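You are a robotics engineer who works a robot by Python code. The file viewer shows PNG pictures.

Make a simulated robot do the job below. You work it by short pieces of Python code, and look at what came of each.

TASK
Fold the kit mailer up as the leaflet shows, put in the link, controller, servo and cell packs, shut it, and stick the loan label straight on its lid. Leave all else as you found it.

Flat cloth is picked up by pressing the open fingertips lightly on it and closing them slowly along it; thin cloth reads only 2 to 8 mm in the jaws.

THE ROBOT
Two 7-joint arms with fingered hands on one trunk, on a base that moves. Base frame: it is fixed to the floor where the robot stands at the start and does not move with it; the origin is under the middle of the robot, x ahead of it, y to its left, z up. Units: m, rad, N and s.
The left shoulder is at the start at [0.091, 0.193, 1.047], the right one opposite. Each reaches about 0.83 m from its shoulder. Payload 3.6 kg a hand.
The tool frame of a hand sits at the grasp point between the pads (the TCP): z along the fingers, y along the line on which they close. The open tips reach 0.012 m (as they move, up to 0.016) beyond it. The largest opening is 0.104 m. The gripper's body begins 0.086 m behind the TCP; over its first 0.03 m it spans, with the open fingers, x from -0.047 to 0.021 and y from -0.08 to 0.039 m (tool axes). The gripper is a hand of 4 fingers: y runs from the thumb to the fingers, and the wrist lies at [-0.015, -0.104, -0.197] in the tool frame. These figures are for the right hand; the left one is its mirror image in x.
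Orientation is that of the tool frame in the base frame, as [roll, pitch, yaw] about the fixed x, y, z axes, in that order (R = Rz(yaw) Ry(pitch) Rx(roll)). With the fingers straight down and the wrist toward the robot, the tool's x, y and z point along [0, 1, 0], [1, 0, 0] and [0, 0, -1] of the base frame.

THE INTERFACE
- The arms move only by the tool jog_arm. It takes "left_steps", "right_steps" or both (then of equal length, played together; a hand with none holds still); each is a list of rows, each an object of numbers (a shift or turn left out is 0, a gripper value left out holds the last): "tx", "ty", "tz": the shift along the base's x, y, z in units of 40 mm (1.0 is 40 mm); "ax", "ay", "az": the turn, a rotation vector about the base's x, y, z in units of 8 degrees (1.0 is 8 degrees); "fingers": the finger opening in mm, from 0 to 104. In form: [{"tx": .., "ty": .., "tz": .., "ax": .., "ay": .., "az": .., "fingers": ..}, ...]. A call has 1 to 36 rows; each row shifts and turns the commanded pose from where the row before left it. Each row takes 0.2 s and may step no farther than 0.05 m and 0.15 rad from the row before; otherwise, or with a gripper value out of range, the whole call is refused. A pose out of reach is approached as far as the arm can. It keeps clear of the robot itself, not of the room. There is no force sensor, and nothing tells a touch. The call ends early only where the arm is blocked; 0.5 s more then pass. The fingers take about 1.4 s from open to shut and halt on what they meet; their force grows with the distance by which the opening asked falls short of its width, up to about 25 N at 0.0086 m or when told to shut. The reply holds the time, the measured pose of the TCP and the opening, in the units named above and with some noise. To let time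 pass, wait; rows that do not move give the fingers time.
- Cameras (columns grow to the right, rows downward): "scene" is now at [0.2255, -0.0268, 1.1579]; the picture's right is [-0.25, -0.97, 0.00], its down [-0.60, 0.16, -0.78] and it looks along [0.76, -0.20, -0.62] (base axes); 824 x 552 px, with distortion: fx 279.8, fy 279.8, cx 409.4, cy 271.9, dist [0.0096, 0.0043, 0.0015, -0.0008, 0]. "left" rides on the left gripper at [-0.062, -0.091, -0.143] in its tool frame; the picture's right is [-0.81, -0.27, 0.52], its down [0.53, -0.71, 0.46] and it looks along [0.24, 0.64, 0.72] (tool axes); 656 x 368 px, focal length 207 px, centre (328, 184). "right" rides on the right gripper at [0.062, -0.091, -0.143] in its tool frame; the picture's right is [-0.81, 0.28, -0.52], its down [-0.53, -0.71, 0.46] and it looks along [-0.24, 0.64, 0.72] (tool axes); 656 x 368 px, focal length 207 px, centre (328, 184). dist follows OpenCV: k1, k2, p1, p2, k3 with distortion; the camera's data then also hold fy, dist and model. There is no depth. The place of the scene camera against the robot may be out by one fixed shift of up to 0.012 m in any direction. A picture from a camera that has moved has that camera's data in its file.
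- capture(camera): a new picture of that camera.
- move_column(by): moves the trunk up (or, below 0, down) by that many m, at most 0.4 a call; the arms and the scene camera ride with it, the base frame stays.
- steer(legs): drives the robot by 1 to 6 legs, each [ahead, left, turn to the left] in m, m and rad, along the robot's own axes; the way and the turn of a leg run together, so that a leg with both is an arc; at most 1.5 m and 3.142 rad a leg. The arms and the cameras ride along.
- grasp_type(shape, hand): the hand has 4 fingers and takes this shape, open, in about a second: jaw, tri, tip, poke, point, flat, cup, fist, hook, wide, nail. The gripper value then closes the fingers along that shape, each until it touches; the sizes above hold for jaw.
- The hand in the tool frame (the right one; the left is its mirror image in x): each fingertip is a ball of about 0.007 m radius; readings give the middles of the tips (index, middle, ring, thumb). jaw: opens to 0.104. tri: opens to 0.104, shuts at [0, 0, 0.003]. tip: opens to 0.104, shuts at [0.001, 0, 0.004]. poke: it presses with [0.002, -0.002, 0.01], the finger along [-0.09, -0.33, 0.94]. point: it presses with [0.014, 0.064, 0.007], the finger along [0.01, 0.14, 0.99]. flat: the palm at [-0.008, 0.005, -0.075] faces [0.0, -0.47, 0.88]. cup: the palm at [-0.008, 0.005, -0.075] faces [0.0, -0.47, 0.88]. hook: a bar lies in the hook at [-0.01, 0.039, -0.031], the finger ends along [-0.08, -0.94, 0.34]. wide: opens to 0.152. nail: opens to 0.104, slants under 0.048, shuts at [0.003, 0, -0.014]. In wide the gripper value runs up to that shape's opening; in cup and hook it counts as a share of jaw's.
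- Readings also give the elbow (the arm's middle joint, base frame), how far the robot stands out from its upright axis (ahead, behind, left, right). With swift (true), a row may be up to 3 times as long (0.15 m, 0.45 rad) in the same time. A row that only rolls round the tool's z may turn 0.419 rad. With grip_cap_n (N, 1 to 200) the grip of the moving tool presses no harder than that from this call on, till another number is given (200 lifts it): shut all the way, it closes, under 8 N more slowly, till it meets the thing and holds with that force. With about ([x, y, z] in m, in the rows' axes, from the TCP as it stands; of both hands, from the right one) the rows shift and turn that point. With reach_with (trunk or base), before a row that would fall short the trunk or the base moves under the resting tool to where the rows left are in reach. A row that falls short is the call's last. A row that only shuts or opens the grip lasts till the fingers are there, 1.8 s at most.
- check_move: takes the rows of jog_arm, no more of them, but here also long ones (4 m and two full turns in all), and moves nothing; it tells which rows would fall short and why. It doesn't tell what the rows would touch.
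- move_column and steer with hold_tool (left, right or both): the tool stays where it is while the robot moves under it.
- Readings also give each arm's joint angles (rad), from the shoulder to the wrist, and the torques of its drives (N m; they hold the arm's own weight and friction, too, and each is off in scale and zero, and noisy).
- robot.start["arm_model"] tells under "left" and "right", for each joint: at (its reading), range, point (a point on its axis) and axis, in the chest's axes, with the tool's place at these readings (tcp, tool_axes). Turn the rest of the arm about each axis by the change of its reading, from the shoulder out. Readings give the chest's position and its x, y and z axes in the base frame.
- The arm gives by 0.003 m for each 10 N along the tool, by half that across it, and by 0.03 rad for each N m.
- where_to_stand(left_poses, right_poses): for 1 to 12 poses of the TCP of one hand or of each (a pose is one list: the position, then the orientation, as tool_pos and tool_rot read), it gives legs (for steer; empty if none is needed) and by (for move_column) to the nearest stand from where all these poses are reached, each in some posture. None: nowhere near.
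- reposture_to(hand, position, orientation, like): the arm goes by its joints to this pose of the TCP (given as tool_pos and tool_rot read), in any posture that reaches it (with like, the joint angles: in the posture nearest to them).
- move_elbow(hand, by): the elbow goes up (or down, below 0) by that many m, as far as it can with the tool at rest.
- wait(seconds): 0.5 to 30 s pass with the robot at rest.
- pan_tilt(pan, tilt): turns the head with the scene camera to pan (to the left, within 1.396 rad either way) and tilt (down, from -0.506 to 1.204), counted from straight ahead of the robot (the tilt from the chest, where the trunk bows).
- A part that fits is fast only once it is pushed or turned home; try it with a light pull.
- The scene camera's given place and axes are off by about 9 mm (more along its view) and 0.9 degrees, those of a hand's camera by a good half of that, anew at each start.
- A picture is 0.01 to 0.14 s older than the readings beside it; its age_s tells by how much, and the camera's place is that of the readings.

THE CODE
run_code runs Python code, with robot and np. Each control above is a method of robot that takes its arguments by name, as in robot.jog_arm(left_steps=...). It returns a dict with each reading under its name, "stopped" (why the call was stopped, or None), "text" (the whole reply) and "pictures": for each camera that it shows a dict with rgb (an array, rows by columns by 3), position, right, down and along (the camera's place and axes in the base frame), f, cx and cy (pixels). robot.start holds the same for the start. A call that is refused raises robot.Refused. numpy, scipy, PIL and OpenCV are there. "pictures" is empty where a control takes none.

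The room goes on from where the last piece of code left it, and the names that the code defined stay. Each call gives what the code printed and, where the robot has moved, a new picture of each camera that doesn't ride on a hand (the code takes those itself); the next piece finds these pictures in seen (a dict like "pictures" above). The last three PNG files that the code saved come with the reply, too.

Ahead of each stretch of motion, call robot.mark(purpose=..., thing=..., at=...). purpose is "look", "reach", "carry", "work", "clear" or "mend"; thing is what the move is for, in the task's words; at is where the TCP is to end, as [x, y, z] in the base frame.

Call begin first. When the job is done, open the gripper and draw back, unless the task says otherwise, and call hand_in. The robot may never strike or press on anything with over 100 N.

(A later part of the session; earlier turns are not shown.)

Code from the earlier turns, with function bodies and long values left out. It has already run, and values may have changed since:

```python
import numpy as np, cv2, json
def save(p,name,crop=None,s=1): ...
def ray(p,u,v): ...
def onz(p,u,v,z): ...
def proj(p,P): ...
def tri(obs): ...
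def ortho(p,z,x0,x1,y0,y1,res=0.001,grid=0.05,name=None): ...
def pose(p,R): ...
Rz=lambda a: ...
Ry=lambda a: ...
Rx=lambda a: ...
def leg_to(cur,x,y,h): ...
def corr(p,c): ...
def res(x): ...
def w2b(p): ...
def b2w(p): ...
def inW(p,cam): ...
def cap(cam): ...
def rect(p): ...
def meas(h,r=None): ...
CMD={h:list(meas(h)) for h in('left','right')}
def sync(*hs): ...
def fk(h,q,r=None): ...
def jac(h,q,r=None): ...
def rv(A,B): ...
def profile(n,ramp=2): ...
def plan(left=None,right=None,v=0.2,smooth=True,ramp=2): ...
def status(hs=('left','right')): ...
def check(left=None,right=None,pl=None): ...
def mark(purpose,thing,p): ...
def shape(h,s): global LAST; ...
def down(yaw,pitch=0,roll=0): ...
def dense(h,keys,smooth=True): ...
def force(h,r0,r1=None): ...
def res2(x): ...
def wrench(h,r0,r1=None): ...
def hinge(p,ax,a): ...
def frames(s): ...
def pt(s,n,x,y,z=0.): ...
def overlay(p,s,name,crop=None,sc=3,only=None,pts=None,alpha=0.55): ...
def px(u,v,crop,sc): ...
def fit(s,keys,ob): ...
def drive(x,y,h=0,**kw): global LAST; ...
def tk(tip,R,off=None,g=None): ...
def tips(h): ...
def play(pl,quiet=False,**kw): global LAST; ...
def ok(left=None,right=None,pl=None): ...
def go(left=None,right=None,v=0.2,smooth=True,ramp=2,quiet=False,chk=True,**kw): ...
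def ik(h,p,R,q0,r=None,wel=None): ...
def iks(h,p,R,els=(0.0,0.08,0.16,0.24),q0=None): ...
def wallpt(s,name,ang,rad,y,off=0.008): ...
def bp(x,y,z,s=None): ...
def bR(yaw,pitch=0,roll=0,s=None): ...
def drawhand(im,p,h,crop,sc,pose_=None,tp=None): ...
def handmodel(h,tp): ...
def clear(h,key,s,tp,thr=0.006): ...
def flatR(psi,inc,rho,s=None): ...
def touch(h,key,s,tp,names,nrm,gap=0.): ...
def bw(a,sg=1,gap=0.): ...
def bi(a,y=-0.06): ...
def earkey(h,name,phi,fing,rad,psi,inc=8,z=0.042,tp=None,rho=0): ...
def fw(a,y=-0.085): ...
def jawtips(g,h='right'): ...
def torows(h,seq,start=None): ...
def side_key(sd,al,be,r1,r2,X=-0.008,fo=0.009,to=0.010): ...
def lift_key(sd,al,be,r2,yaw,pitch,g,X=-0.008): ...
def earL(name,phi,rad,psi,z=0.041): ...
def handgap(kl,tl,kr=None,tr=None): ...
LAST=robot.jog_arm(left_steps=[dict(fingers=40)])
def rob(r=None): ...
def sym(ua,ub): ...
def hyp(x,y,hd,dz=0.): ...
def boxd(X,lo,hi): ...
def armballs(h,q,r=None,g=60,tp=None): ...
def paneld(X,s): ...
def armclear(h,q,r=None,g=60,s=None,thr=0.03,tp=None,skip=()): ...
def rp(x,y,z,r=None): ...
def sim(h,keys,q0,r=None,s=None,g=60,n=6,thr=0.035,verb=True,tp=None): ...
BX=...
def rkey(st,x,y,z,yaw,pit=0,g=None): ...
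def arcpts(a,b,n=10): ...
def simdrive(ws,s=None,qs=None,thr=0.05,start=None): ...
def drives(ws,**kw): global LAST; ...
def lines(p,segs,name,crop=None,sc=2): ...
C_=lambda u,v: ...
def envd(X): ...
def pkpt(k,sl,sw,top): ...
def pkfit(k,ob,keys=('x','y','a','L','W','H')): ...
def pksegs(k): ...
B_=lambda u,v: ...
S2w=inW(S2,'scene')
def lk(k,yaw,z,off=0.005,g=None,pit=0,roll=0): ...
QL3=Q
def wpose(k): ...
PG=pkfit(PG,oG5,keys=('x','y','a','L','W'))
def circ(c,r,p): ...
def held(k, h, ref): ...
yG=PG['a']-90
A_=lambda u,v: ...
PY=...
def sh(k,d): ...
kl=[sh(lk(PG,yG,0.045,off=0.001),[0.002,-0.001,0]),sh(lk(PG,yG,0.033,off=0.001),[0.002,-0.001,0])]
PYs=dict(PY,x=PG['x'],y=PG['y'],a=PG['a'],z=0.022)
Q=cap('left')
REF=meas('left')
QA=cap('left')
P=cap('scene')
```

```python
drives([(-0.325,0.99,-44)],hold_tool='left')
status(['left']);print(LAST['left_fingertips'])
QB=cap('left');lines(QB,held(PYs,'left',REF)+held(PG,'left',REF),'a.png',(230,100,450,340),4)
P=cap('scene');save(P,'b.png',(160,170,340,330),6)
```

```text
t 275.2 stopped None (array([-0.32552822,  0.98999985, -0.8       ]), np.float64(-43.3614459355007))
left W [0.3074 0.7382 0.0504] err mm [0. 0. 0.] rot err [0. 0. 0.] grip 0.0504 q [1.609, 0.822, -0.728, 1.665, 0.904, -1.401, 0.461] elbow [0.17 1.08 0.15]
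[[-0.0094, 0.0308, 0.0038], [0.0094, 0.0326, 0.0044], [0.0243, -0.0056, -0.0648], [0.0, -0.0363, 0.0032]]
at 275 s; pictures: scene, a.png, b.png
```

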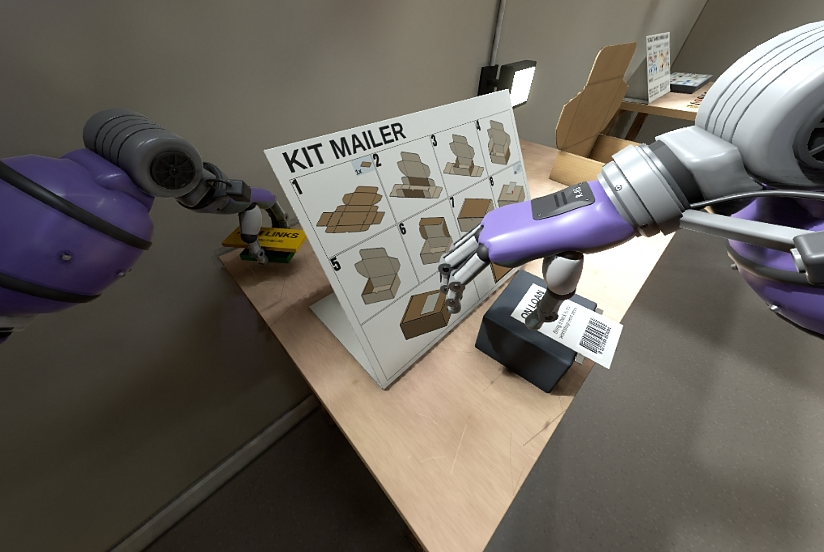

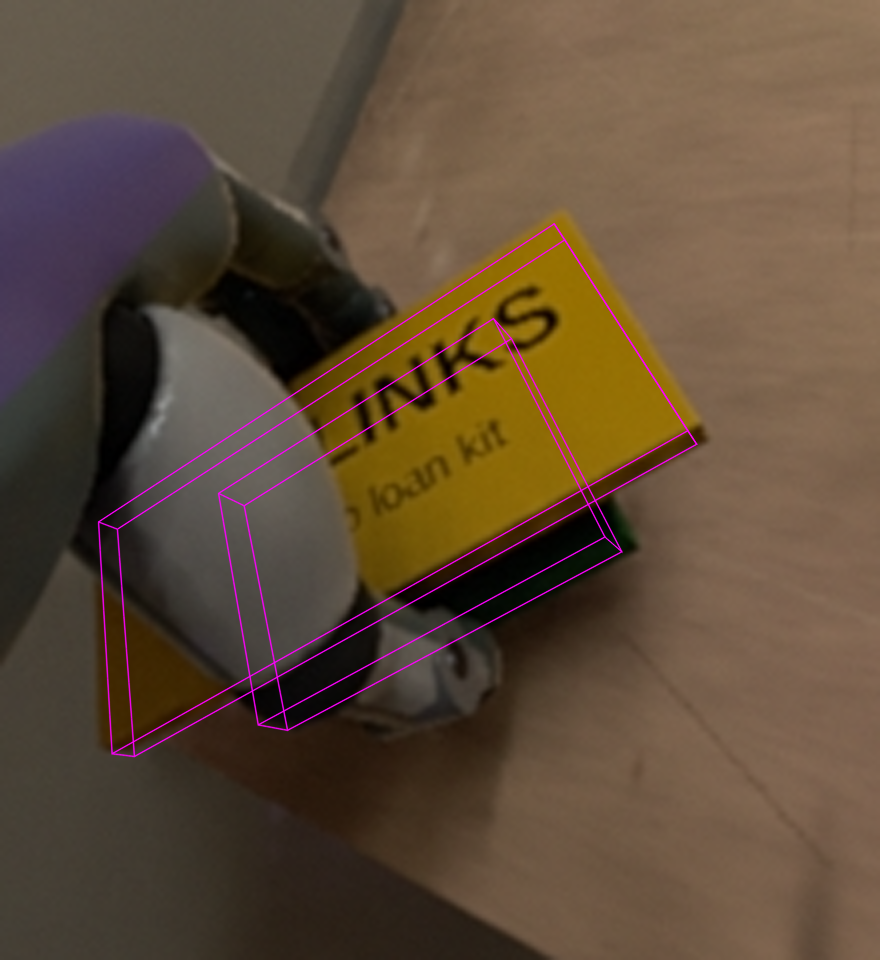

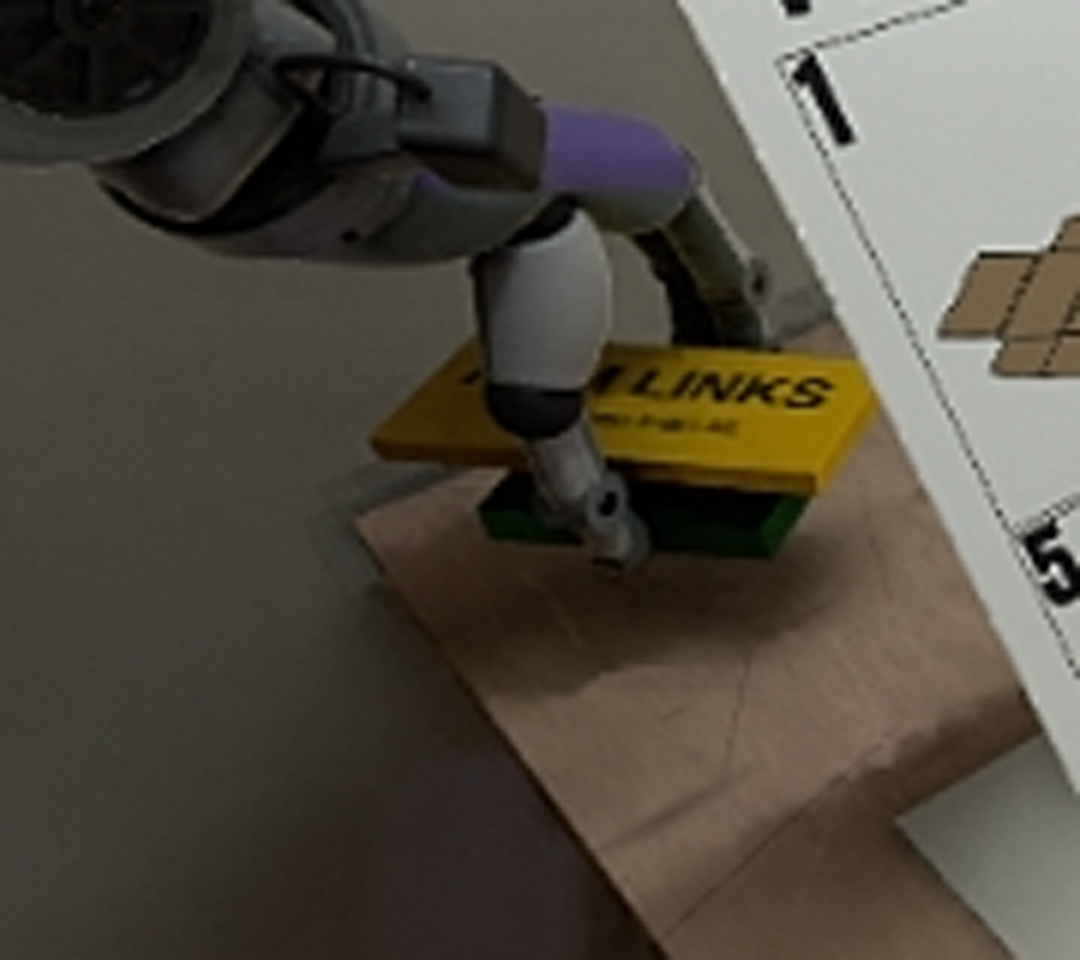

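```python
A_=lambda u,v:(S2w,*px(u,v,(200,170),10))
PR=pkfit(dict(x=0.265,y=0.30,a=140,L=0.06,W=0.045,H=0.012),[((1,1,1),A_(884,345)),((1,-1,1),A_(755,292)),((-1,-1,1),A_(932,204)),((-1,1,1),A_(1058,262)),((1,1,0),A_(890,388)),((-1,1,0),A_(1068,297)),((1,-1,0),A_(765,322))])
lines(QL3,pksegs(PR),'a.png',(340,0,400,50),14)
a=(*rob()[0][:2],rob()[1]);q0=np.array(LAST['left_joint angles'])
KC=rkey(a,0.46,0.225,0.135,-12)
qq=sim('left',[((0.275,0.80,0.075),down(-52),None),KC],q0,None,None)
for st in[(-0.42,-0.15,0),(-0.425,-0.12,3),(-0.43,-0.10,-5)]:
    print('==',st);simdrive([(-0.52,0.82,-22),(-0.53,0.25,-8),st],BX,{'left':qq})
    r_=hyp(*st);print(fk('left',qq,r_)[0].round(3))
    yR=PR['a']-90
    sim('left',[(bp(-0.002,0,0.125),bR(0),56),(bp(0.002,0,0.016),bR(0),70),(bp(0,0,0.12),bR(0),70),((0.03,0.08,0.12),down(20),65),lk(PR,yR,0.04,0,65),lk(PR,yR,0.011,0,65)],qq,r_,BX,thr=0.03)
```

```text
{'x': 0.2728, 'y': 0.3064, 'a': 145.1123, 'L': 0.0539, 'W': 0.0498, 'H': 0.01} [-0.3, 0.3, -0.2, -0.4, -0.0, 0.3, 0.1, -0.1, 0.3, -0.4, 0.0, -0.0, 0.1, 0.2]
[0.275 0.8   0.075] q [ 1.52  1.04 -0.63  1.93  1.05 -1.42  0.5 ] err 0.000 el [0.16 1.15 0.16] {}
[0.163 0.838 0.135] q [ 1.58  1.15 -0.53  2.34  1.24 -1.62  0.76] err 0.000 el [0.16 1.18 0.19] {}
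== (-0.42, -0.15, 0)
(-0.52, 0.82, -22) {'r.disp': (46, 'T0')}
(-0.53, 0.25, -8) {'r.disp': (46, 'T0'), 'l.leaflet': (33, 'R1'), 'l.strut': (46, 'R3'), 'l.disp': (49, 'T0')}
(-0.42, -0.15, 0) {'l.leaflet': (31, 'R1'), 'l.strut': (48, 'R3'), 'r.box.front': (40, 'T0'), 'r.box.efR': (43, 'T0'), 'r.box.soR': (39, 'T0'), 'r.box.spR': (39, 'T0'), 'r.box.siR': (40, 'T0'), 'l.box.duL': (44, 'I3'), 'knee': (73, '')}
[0.04  0.075 0.135]
[ 0.043 -0.123  0.125] q [ 1.92  0.45 -1.03  2.25  0.92 -2.01  1.34] err 0.000 el [-0.04  0.16  0.19] {'box.duL:M3': 25, 'box.lid:M3': 16, 'box.duL:R3': 26}
[ 0.047 -0.124  0.016] q [ 1.71  0.53 -1.23  2.26  0.64 -1.8   1.35] err 0.000 el [-0.07  0.18  0.13] {'box.lid:M3': 10, 'box.front:T0': 29, 'box.back:M1': 22, 'box.front:T1': 27, 'box.back:M2': 14, 'box.front:T2': 25, 'box.back:M3': 9, 'box.base:M0': 2, 'box.lid:M4': 12, 'box.front:T5': 24, 'box.lid:M5': 20}
[ 0.045 -0.124  0.12 ] q [ 1.91  0.46 -1.04  2.25  0.91 -1.99  1.34] err 0.000 el [-0.04  0.16  0.18] {'box.base:M0': 19, 'box.front:T2': 25, 'box.back:M3': 9, 'box.lid:M4': 12, 'box.lid:M3': 10, 'box.front:T1': 28, 'box.back:M2': 12, 'box.back:M1': 19, 'box.back:M0': 30}
[0.03 0.08 0.12] q [ 1.8   1.08 -0.84  2.44  1.05 -1.93  1.41] err 0.000 el [-0.17  0.31  0.21] {'box.lid:M3': 18, 'box.soL:M0': 26, 'box.spL:M0': 26, 'box.siL:I0': 27, 'box.soL:T0': 26, 'box.spL:T0': 26, 'box.siL:T0': 28}
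[0.273 0.306 0.04 ] q [ 1.91  0.75 -1.    0.95  0.62 -1.43  1.07] err 0.000 el [-0.09  0.24  0.2 ] {}
[0.273 0.306 0.011] q [ 1.86  0.74 -1.01  0.94  0.61 -1.38  1.1 ] err 0.000 el [-0.09  0.23  0.19] {}
== (-0.425, -0.12, 3)
(-0.52, 0.82, -22) {'r.disp': (46, 'T0')}
(-0.53, 0.25, -8) {'r.disp': (46, 'T0'), 'l.leaflet': (33, 'R1'), 'l.strut': (46, 'R3'), 'l.disp': (49, 'T0')}
(-0.425, -0.12, 3) {'l.leaflet': (34, 'R1'), 'l.strut': (50, 'R3'), 'r.box.front': (39, 'T0'), 'r.box.spR': (39, 'T0'), 'r.box.siR': (39, 'T0'), 'r.box.efR': (43, 'T0'), 'r.box.soR': (41, 'T0'), 'knee': (71, '')}
[0.023 0.129 0.135]
[ 0.043 -0.123  0.125] q [ 1.93  0.28 -1.07  2.13  0.86 -2.01  1.32] err 0.000 el [-0.05  0.16  0.19] {'box.lid:M3': 16}
[ 0.047 -0.124  0.016] q [ 1.74  0.36 -1.26  2.14  0.61 -1.81  1.34] err 0.000 el [-0.07  0.18  0.13] {'box.lid:M3': 10, 'box.front:T0': 29, 'box.back:M1': 22, 'box.front:T1': 27, 'box.back:M2': 14, 'box.front:T2': 25, 'box.back:M3': 9, 'box.base:M0': 2, 'box.lid:M4': 12, 'box.front:T5': 24, 'box.lid:M5': 20}
[ 0.045 -0.124  0.12 ] q [ 1.92  0.29 -1.08  2.13  0.85 -1.99  1.32] err 0.000 el [-0.05  0.16  0.18] {'box.base:M0': 19, 'box.front:T2': 25, 'box.back:M3': 9, 'box.lid:M4': 12, 'box.lid:M3': 10, 'box.front:T1': 28, 'box.back:M2': 12, 'box.back:M1': 19, 'box.back:M0': 30}
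[0.03 0.08 0.12] q [ 1.9   0.89 -0.97  2.38  1.02 -1.99  1.48] err 0.000 el [-0.14  0.32  0.21] {'box.lid:M3': 18, 'box.soL:M0': 26, 'box.spL:M0': 26, 'box.siL:I0': 27, 'box.soL:T0': 26, 'box.spL:T0': 26, 'box.siL:T0': 28}
[0.273 0.306 0.04 ] q [ 1.97  0.62 -1.11  0.92  0.64 -1.44  1.13] err 0.000 el [-0.09  0.25  0.2 ] {'leaflet:egg': 26}
[0.273 0.306 0.011] q [ 1.92  0.62 -1.12  0.9   0.63 -1.39  1.16] err 0.000 el [-0.09  0.25  0.19] {'leaflet:egg': 25}
== (-0.43, -0.1, -5)
(-0.52, 0.82, -22) {'r.disp': (46, 'T0')}
(-0.53, 0.25, -8) {'r.disp': (46, 'T0'), 'l.leaflet': (33, 'R1'), 'l.strut': (46, 'R3'), 'l.disp': (49, 'T0')}
(-0.43, -0.1, -5) {'l.leaflet': (25, 'R1'), 'l.strut': (46, 'R3'), 'l.disp': (47, 'elbow'), 'r.box.front': (39, 'T0'), 'r.box.soR': (39, 'T0'), 'r.box.spR': (39, 'T0'), 'r.box.siR': (39, 'T0'), 'r.box.efR': (42, 'T0'), 'l.box.duL': (39, 'I3')}
[0.048 0.084 0.135]
[ 0.043 -0.123  0.125] q [ 1.98  0.42 -1.1   2.19  0.93 -2.01  1.44] err 0.000 el [-0.02  0.16  0.2 ] {'box.duL:M3': 22, 'box.duL:R3': 23, 'box.lid:M3': 16}
[ 0.047 -0.124  0.016] q [ 1.79  0.49 -1.3   2.2   0.66 -1.82  1.46] err 0.000 el [-0.04  0.18  0.15] {'box.lid:M3': 10, 'box.front:T0': 29, 'box.back:M1': 22, 'box.front:T1': 27, 'box.back:M2': 14, 'box.front:T2': 25, 'box.back:M3': 9, 'box.base:M0': 2, 'box.lid:M4': 12, 'box.front:T5': 24, 'box.lid:M5': 20}
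[ 0.045 -0.124  0.12 ] q [ 1.97  0.42 -1.11  2.19  0.91 -1.99  1.44] err 0.000 el [-0.02  0.16  0.2 ] {'box.base:M0': 19, 'box.front:T2': 25, 'box.back:M3': 9, 'box.lid:M4': 12, 'box.lid:M3': 10, 'box.front:T1': 28, 'box.back:M2': 12, 'box.back:M1': 19, 'box.back:M0': 30}
[0.03 0.08 0.12] q [ 1.95  1.06 -1.02  2.46  1.09 -1.97  1.59] err 0.000 el [-0.12  0.33  0.22] {'box.lid:M3': 18, 'box.soL:M0': 26, 'box.spL:M0': 26, 'box.siL:I0': 27, 'box.soL:T0': 26, 'box.spL:T0': 26, 'box.siL:T0': 28}
[0.273 0.306 0.04 ] q [ 1.94  0.86 -1.15  1.11  0.71 -1.49  1.23] err 0.000 el [-0.08  0.28  0.21] {'leaflet:egg': 15}
[0.273 0.306 0.011] q [ 1.89  0.86 -1.16  1.09  0.7  -1.43  1.26] err 0.000 el [-0.08  0.28  0.2 ] {'leaflet:egg': 14}
at 275 s; pictures: a.png
```

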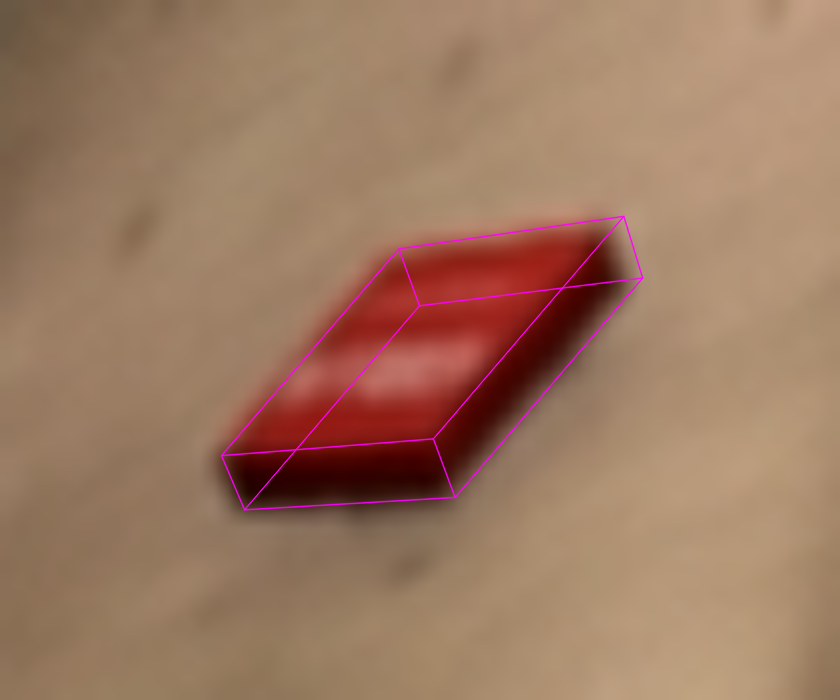

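```python
simdrive([(-0.54,0.83,-22),(-0.55,-0.14,0)],BX,{'left':qq})
go(left=[((0.275,0.80,0.075),down(-52),None),KC],v=0.15,ramp=3)
print(LAST['left_fingertips'])
simdrive([(-0.54,0.83,-22),(-0.55,-0.14,0)],BX)
```

```text
(-0.54, 0.83, -22) {'r.disp': (46, 'T0')}
(-0.55, -0.14, 0) {'l.disp': (48, 'M0')}
t 277.6 rows 10
left W [0.161  0.8378 0.1352] err mm [-2.4  0.   0.2] rot err [-0.   0.1  0.3] grip 0.0503 q [1.578, 1.15, -0.525, 2.346, 1.241, -1.63, 0.766] elbow [0.16 1.18 0.19]
[[-0.0094, 0.0308, 0.0038], [0.0094, 0.0326, 0.0044], [0.0243, -0.0056, -0.0648], [0.0, -0.0363, 0.0032]]
(-0.54, 0.83, -22) {'r.disp': (45, 'T0')}
(-0.55, -0.14, 0) {'l.disp': (49, 'M0')}
at 278 s; pictures: scene
```

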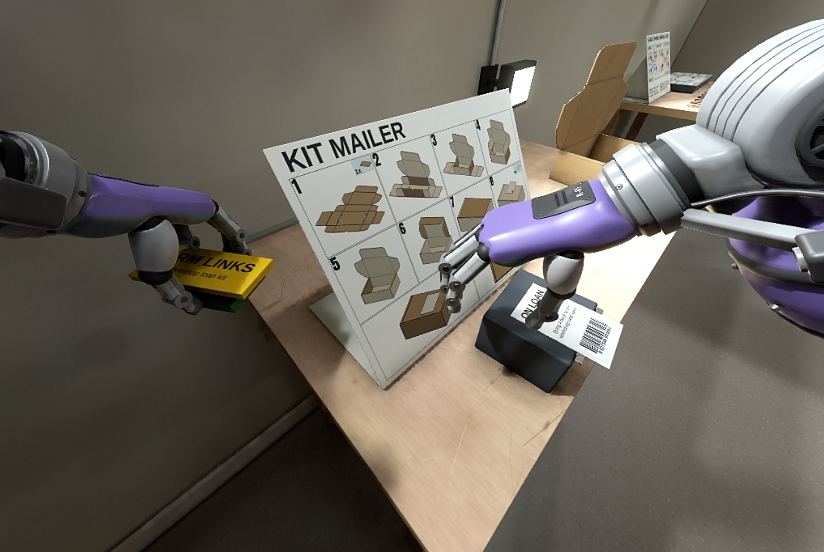

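```python
drives([(-0.54,0.83,-22),(-0.55,-0.14,0)])
status();print(LAST['left_fingertips'])
QB=cap('left');lines(QB,held(PYs,'left',REF)+held(PG,'left',REF),'a.png',None,2)
P=cap('scene');overlay(P,BX,'b.png',(250,50,590,350),3)
```

```text
t 288.7 stopped None (array([-0.56003612, -0.14871718, -0.8       ]), np.float64(-0.4469070802020422))
left W [-0.1017  0.0696  0.135 ] err mm [0. 0. 0.] rot err [0. 0. 0.] grip 0.051 q [1.576, 1.152, -0.524, 2.344, 1.243, -1.63, 0.764] elbow [-0.34  0.32  0.19]
right W [-0.1451 -0.2382  0.1355] err mm [0. 0. 0.] rot err [0. 0. 0.] grip 0.0679 q [1.611, 0.803, -0.576, 2.234, 1.628, -1.508, -0.07] elbow [-0.27 -0.56  0.15]
[[-0.009, 0.0309, 0.0041], [0.0078, 0.0313, 0.0033], [0.0257, -0.0034, -0.0659], [0.0, -0.0363, 0.0032]]
at 289 s; pictures: scene, a.png, b.png
```

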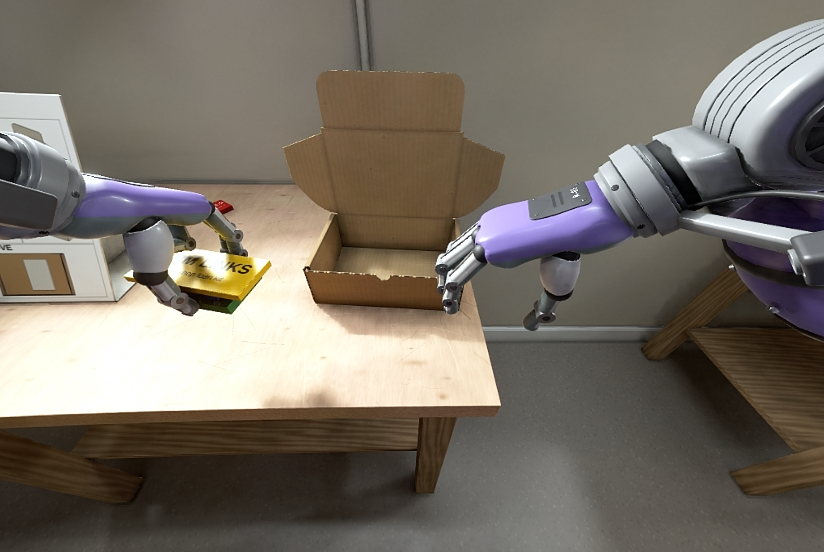

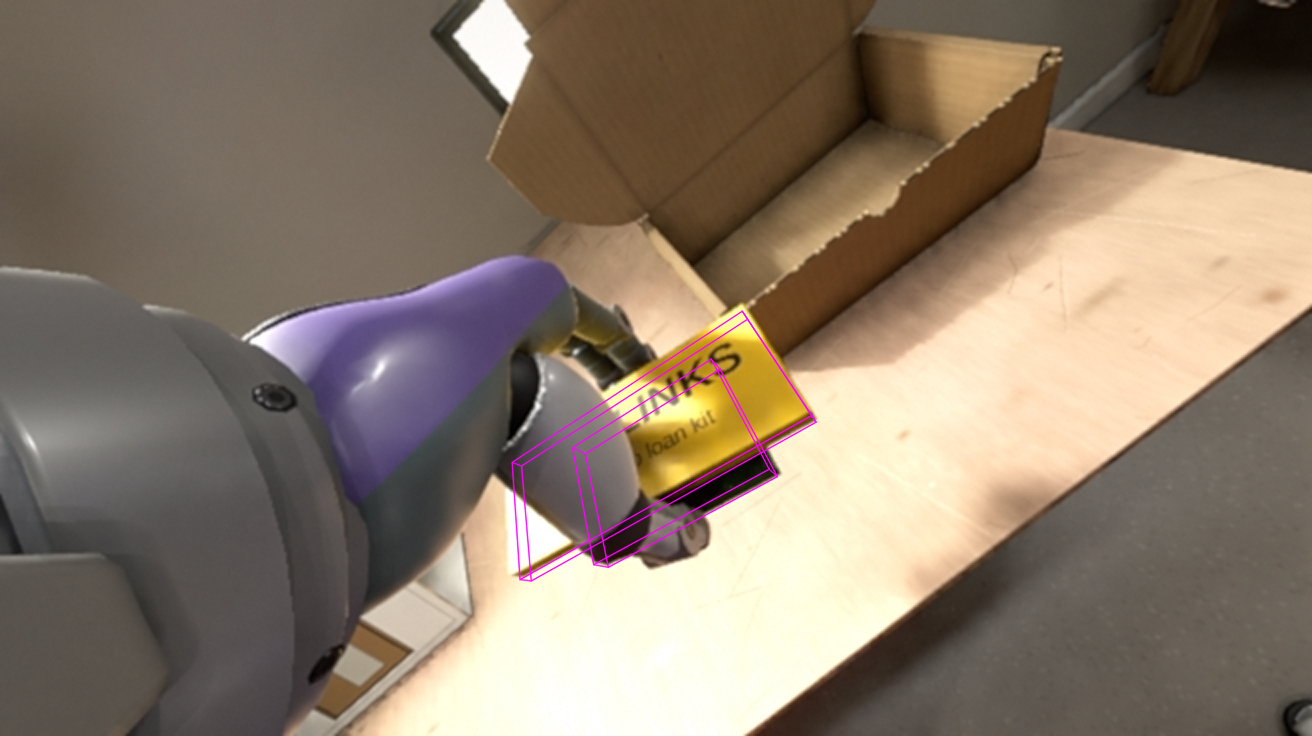

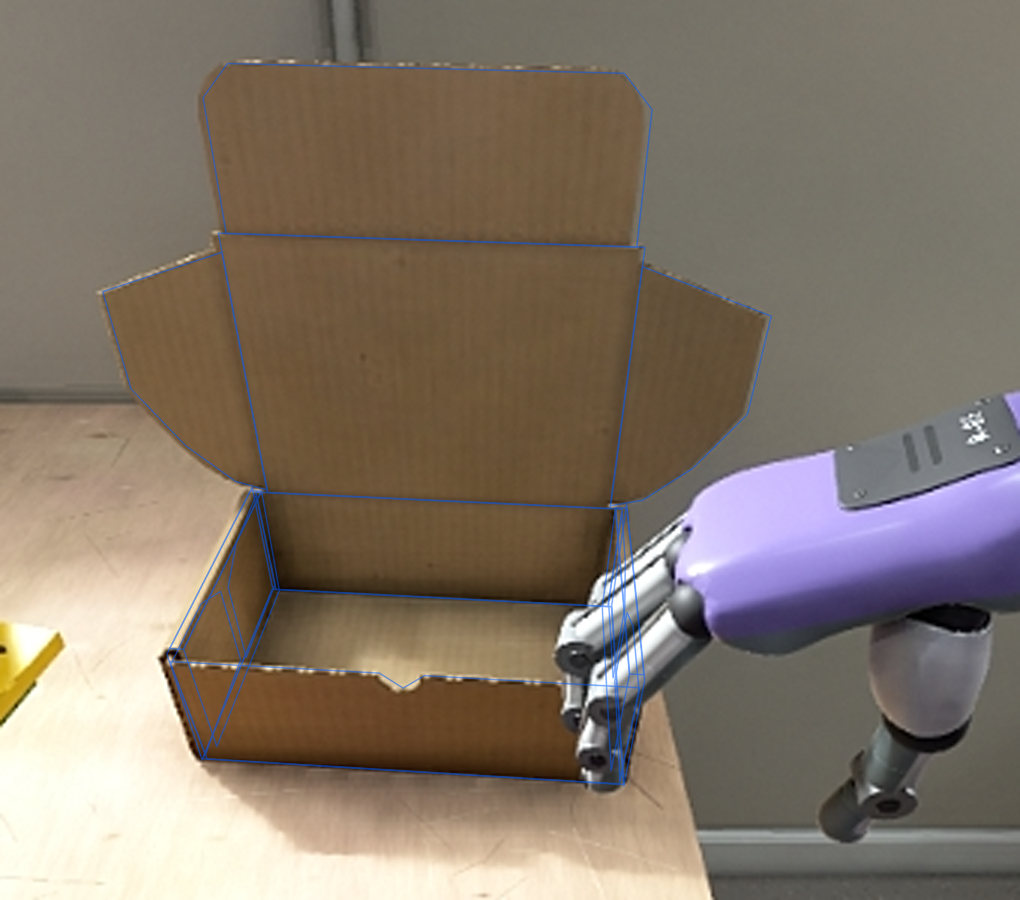

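```python
cr=(250,50)
BX=fit(BX,['x','y','yaw','lid'],[(P,'base',-0.077,0.117,px(203,759,cr,3)),(P,'lid',0.305,0.107,px(213,232,cr,3)),(P,'lid',0.305,-0.107,px(641,246,cr,3)),(P,'duL',0.274,0.176,px(98,292,cr,3)),(P,'duR',0.274,-0.176,px(769,316,cr,3)),(QB,'base',-0.077,-0.117,(1041/2,160/2))])
overlay(QB,BX,'a.png',(200,0,560,220),3.5)
kl=[(bp(-0.05,0.04,0.135),bR(-3),None),(bp(-0.005,0,0.11),bR(0),None),(bp(-0.004,0,0.0145),bR(0),None)]
kr=[(np.array([-0.075,-0.31,0.24]),bR(5,0,65),50)]
sim('left',kl,LAST['left_joint angles'],None,BX,g=56,thr=0.03)
sim('right',kr,LAST['right_joint angles'],None,BX,thr=0.04)
print(ok(left=kl,right=kr))
```

```text
fit {'x': 0.0437, 'y': -0.1242, 'yaw': -3.842, 'lid': -1.2618} res [0.4, 1.3, 0.8, 0.7, 0.7, 0.0, 0.1, 0.6, -0.0, -0.7, -1.1, 1.3]
[-0.003 -0.081  0.135] q [ 1.87  0.53 -0.89  1.97  0.87 -1.82  0.94] err 0.000 el [-0.19  0.18  0.18] {}
[ 0.039 -0.124  0.11 ] q [ 1.88  0.38 -0.98  1.75  0.75 -1.75  0.96] err 0.000 el [-0.18  0.13  0.18] {'box.lid:M3': 19}
[ 0.04  -0.124  0.014] q [ 1.71  0.42 -1.07  1.76  0.61 -1.58  1.  ] err 0.000 el [-0.2   0.14  0.13] {'box.lid:M3': 18, 'box.front:T1': 30, 'box.back:M2': 25, 'box.front:T2': 26, 'box.back:M3': 18, 'box.front:T3': 24, 'box.base:T0': 0, 'box.front:T5': 20, 'box.lid:M4': 21, 'box.lid:M5': 28}
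[-0.075 -0.31   0.24 ] q [ 1.16  1.15 -0.11  2.16  1.74 -0.94  1.1 ] err 0.000 el [-0.38 -0.63  0.15] {}
True
at 289 s; pictures: scene, a.png
```

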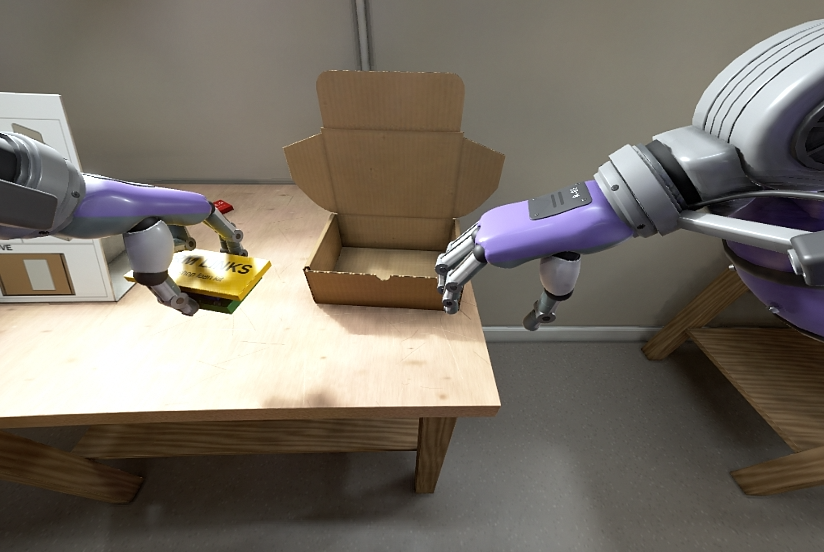

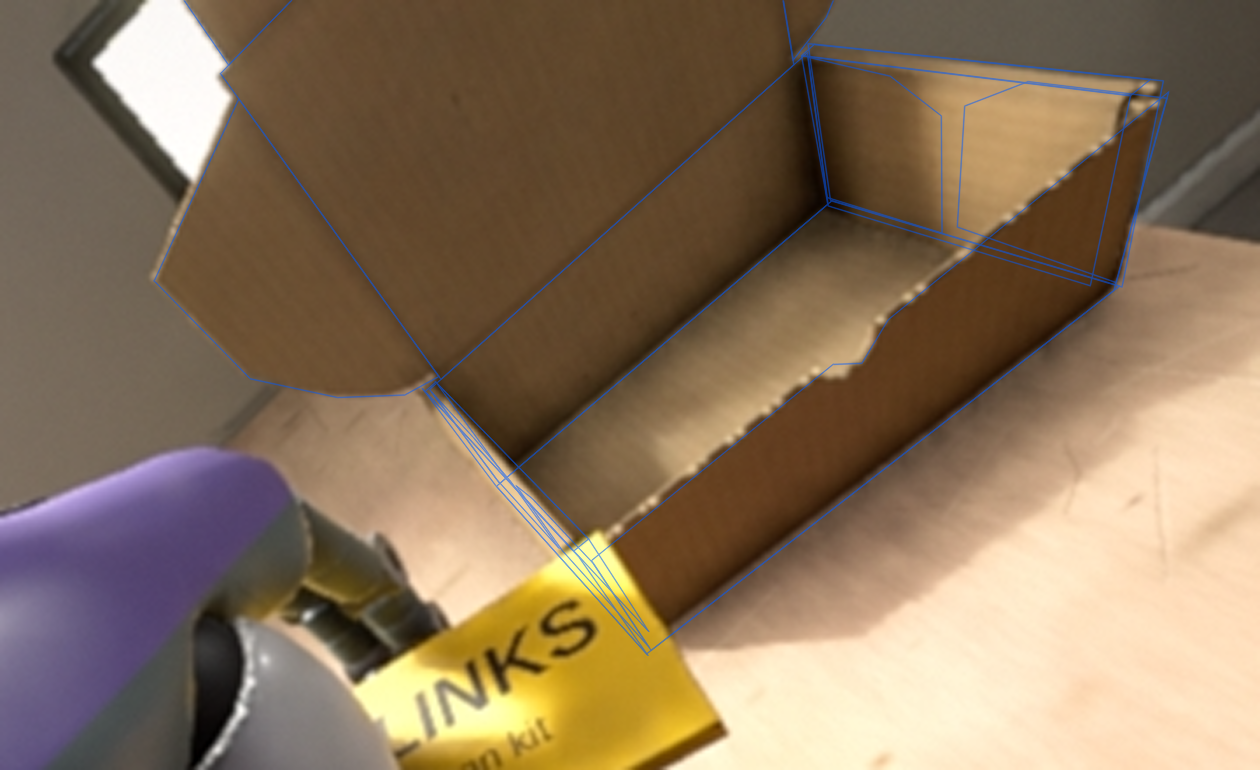

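```python
mark('carry','link, controller and servo packs',kl[-1][0])
go(left=kl[:2],right=kr,v=0.2,ramp=3)
go(left=[(bp(-0.003,0,0.03),bR(0),None),(bp(-0.003,0,0.014),bR(0),None)],v=0.1,ramp=3)
print(LAST['left_fingertips'])
Q=cap('left');overlay(Q,BX,'a.png',None,2)
```

```text
t 292.7 rows 17
left W [ 0.0404 -0.1249  0.1104] err mm [ 1.7 -1.   0.4] rot err [-0.2  0.   0.1] grip 0.0501 q [1.916, 0.391, -1.019, 1.738, 0.778, -1.721, 0.983] elbow [-0.18  0.14  0.18]
right W [-0.0754 -0.3087  0.2397] err mm [-0.4  1.3 -0.3] rot err [ 0.2 -0.1 -0.1] grip 0.0488 q [1.161, 1.161, -0.117, 2.159, 1.744, -0.93, 1.093] elbow [-0.38 -0.63  0.15]
t 294.8 rows 8
left W [ 0.041  -0.124   0.0138] err mm [ 0.2 -0.  -0.2] rot err [-0.2 -0.1  0.1] grip 0.0501 q [1.744, 0.428, -1.112, 1.745, 0.634, -1.553, 1.021] elbow [-0.19  0.14  0.13]
[[-0.0085, 0.0311, 0.004], [0.0078, 0.0313, 0.0033], [0.0257, -0.0034, -0.0659], [0.0, -0.0363, 0.0032]]
at 295 s; pictures: scene, a.png
```

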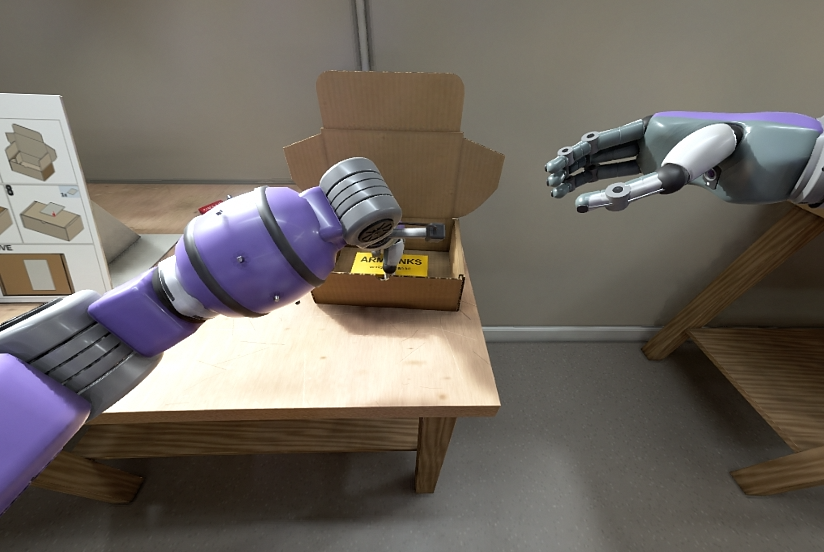

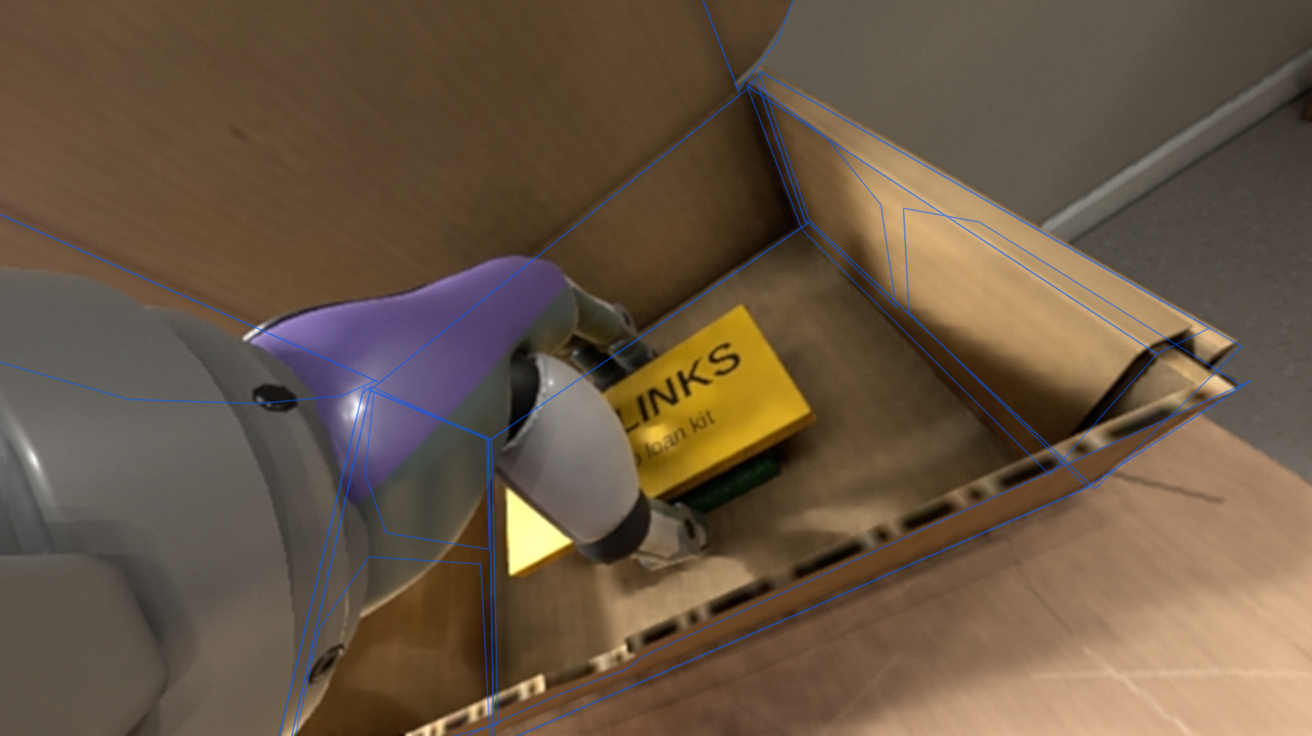

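```python
mark('clear','link, controller and servo packs',bp(-0.005,0,0.11))
go(left=[(CMD['left'][0]+[0,0,-0.001],CMD['left'][1],70)],quiet=True)
kl=[(bp(-0.005,0,0.06),bR(0),70),(bp(-0.02,0.02,0.125),bR(3),70),((0.03,0.17,0.11),down(40),66)]
sim('left',kl,LAST['left_joint angles'],None,BX,thr=0.03)
mark('reach','cell pack',(PR['x'],PR['y'],0.011))
go(left=kl,v=0.23,ramp=2)
simdrive([(-0.425,-0.15,0)],BX)
Q=cap('left');lines(Q,pksegs(PR),'a.png',None,2)
P=cap('scene');overlay(P,BX,'b.png',(250,150,520,330),4)
```

```text
[ 0.039 -0.124  0.06 ] q [ 1.82  0.42 -1.07  1.76  0.7  -1.64  1.01] err 0.000 el [-0.18  0.14  0.16] {'box.base:T0': 8, 'box.front:T5': 21, 'box.back:M3': 13, 'box.lid:M4': 16, 'box.front:T2': 21, 'box.lid:M3': 15, 'box.front:T1': 21, 'box.back:M2': 17}
[ 0.025 -0.103  0.125] q [ 1.92  0.44 -0.99  1.82  0.8  -1.8   1.03] err 0.000 el [-0.18  0.15  0.19] {'box.front:T1': 20, 'box.back:M2': 21, 'box.lid:M3': 19, 'box.front:T0': 18, 'box.back:M1': 28}
[0.03 0.17 0.11] q [ 1.8   0.93 -0.85  1.81  0.75 -1.86  1.22] err 0.000 el [-0.27  0.28  0.19] {'box.soL:I0': 27, 'box.spL:I0': 27, 'box.siL:I0': 27}
t 298.4 rows 12
left W [0.0322 0.1677 0.1091] err mm [ 2.2 -2.3 -0.9] rot err [-0.3  0.  -0.2] grip 0.0642 q [1.888, 0.967, -0.981, 1.798, 0.817, -1.799, 1.265] elbow [-0.27  0.28  0.21]
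(-0.425, -0.15, 0) {'r.box.duR': (15, 'R0'), 'l.box.duL': (45, 'cam'), 'knee': (78, '')}
at 298 s; pictures: scene, a.png, b.png
```

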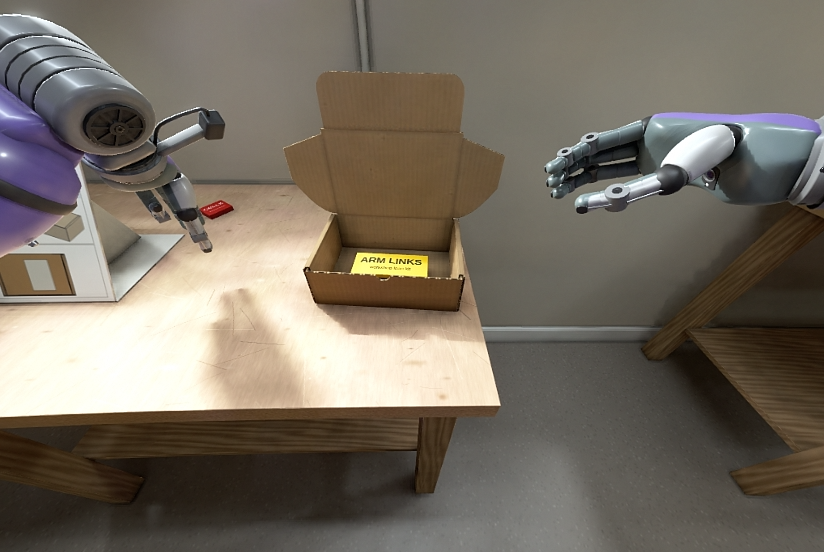

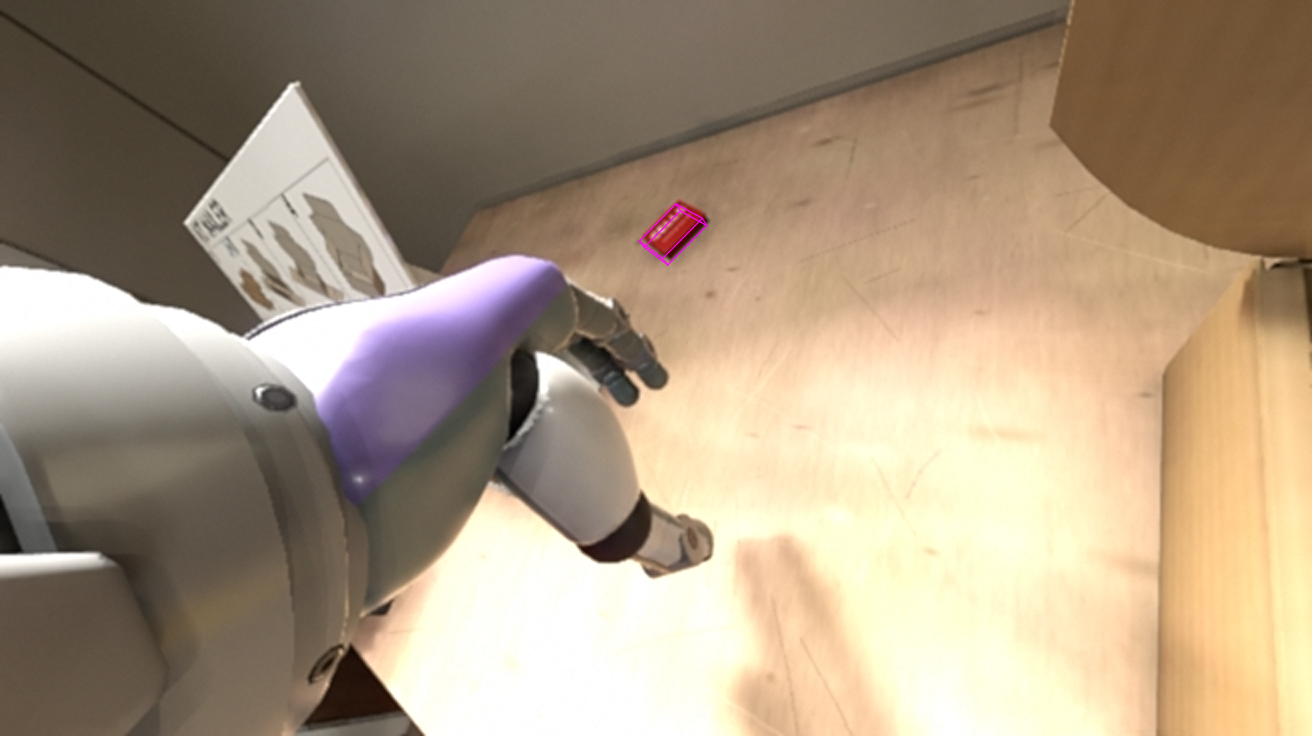

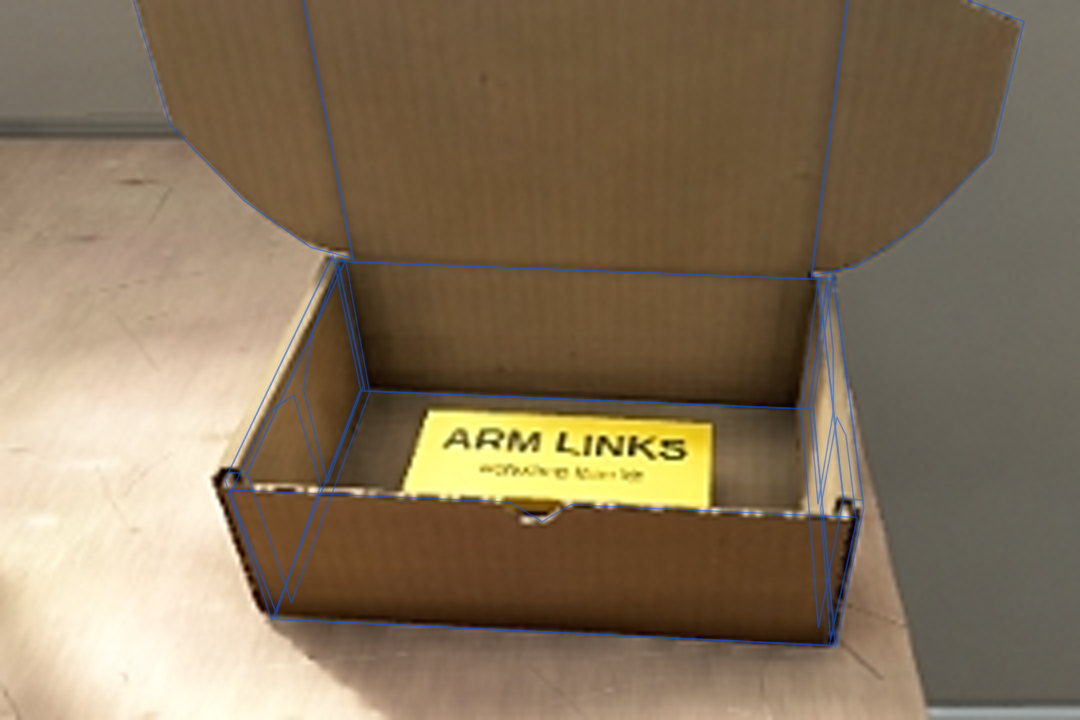

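```python
drives([(-0.428,-0.155,0)])
status()
Q=cap('left');QL7=Q;lines(Q,pksegs(PR),'a.png',(240,60,420,240),5)
P=cap('scene');PS7=P
yR=PR['a']-90
sim('left',[lk(PR,yR,0.035,0,66),lk(PR,yR,0.009,0,66)],LAST['left_joint angles'],None,BX)
```

```text
t 300.0 stopped None (array([-0.42479825, -0.15786751, -0.8       ]), np.float64(0.011459155902616792))
left W [0.1627 0.1656 0.1105] err mm [0. 0. 0.] rot err [0. 0. 0.] grip 0.0642 q [1.888, 0.965, -0.983, 1.799, 0.815, -1.799, 1.267] elbow [-0.14  0.28  0.21]
right W [ 0.0584 -0.3116  0.2391] err mm [0. 0. 0.] rot err [0. 0. 0.] grip 0.0494 q [1.157, 1.159, -0.117, 2.159, 1.742, -0.93, 1.089] elbow [-0.24 -0.64  0.15]
[0.273 0.306 0.035] q [ 1.94  0.72 -1.05  0.86  0.65 -1.37  1.04] err 0.000 el [-0.09  0.22  0.2 ] {}
[0.273 0.306 0.009] q [ 1.9   0.71 -1.06  0.84  0.64 -1.32  1.07] err 0.000 el [-0.09  0.22  0.19] {}
at 300 s; pictures: scene, a.png
```

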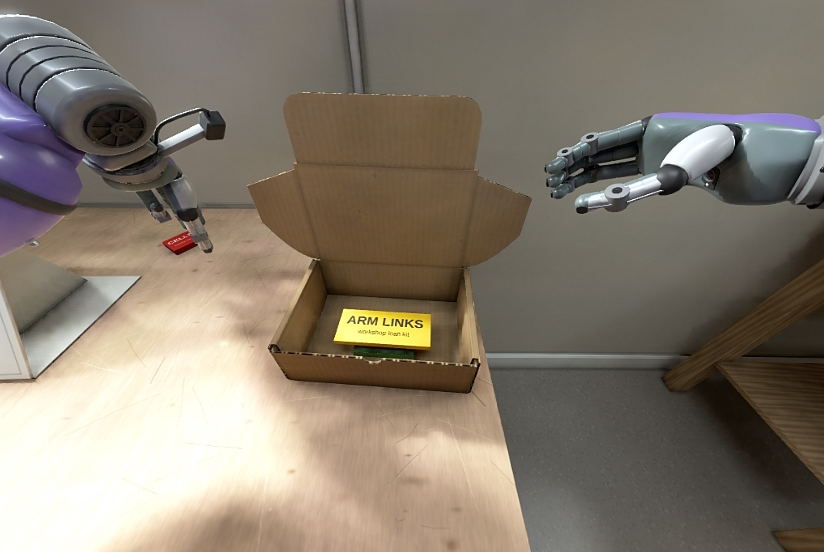

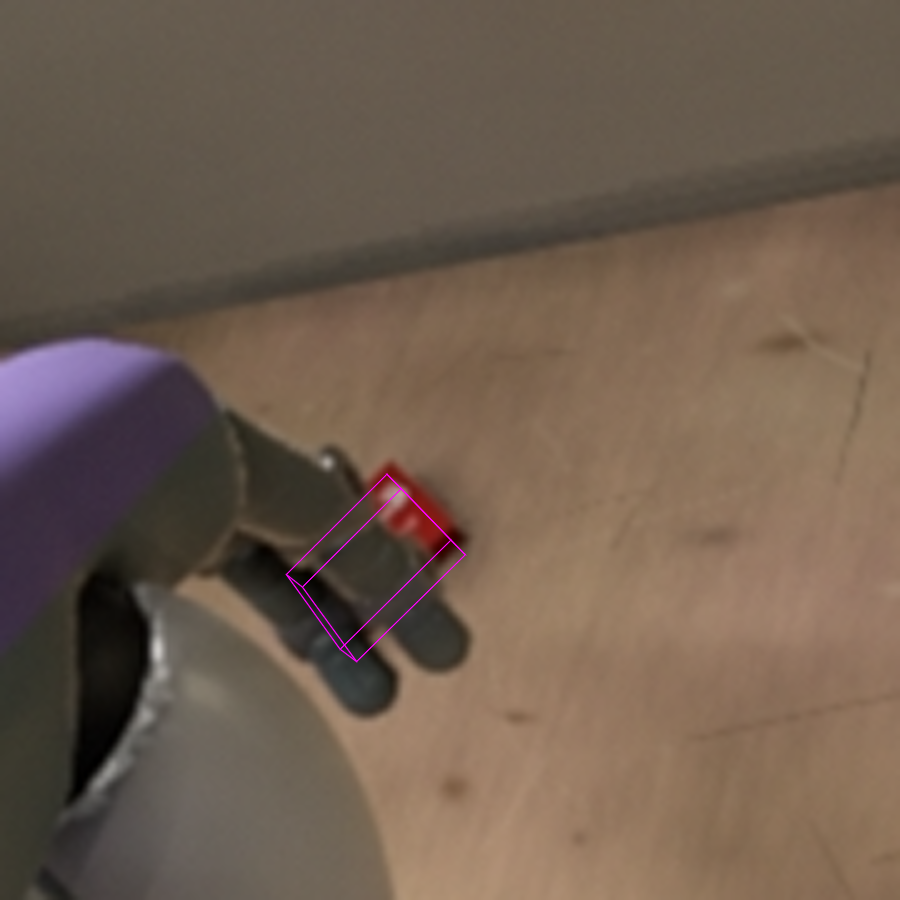

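```python
PR['x']+=0.004;PR['y']+=0.001
go(left=[((0.24,0.265,0.06),down(51),68),lk(PR,yR,0.033,0,68)],v=0.18,ramp=2)
Q=cap('left');lines(Q,pksegs(PR)+[circ(t,0.007,Q) for t in tips('left')],'a.png',(260,140,420,320),6)
```

```text
t 302.1 rows 8
left W [0.2756 0.3081 0.0304] err mm [-1.1  0.7 -2.6] rot err [-0.3 -0.   0. ] grip 0.0658 q [1.932, 0.689, -1.007, 0.805, 0.614, -1.354, 1.016] elbow [-0.08  0.22  0.2 ]
at 302 s; pictures: scene, a.png
```

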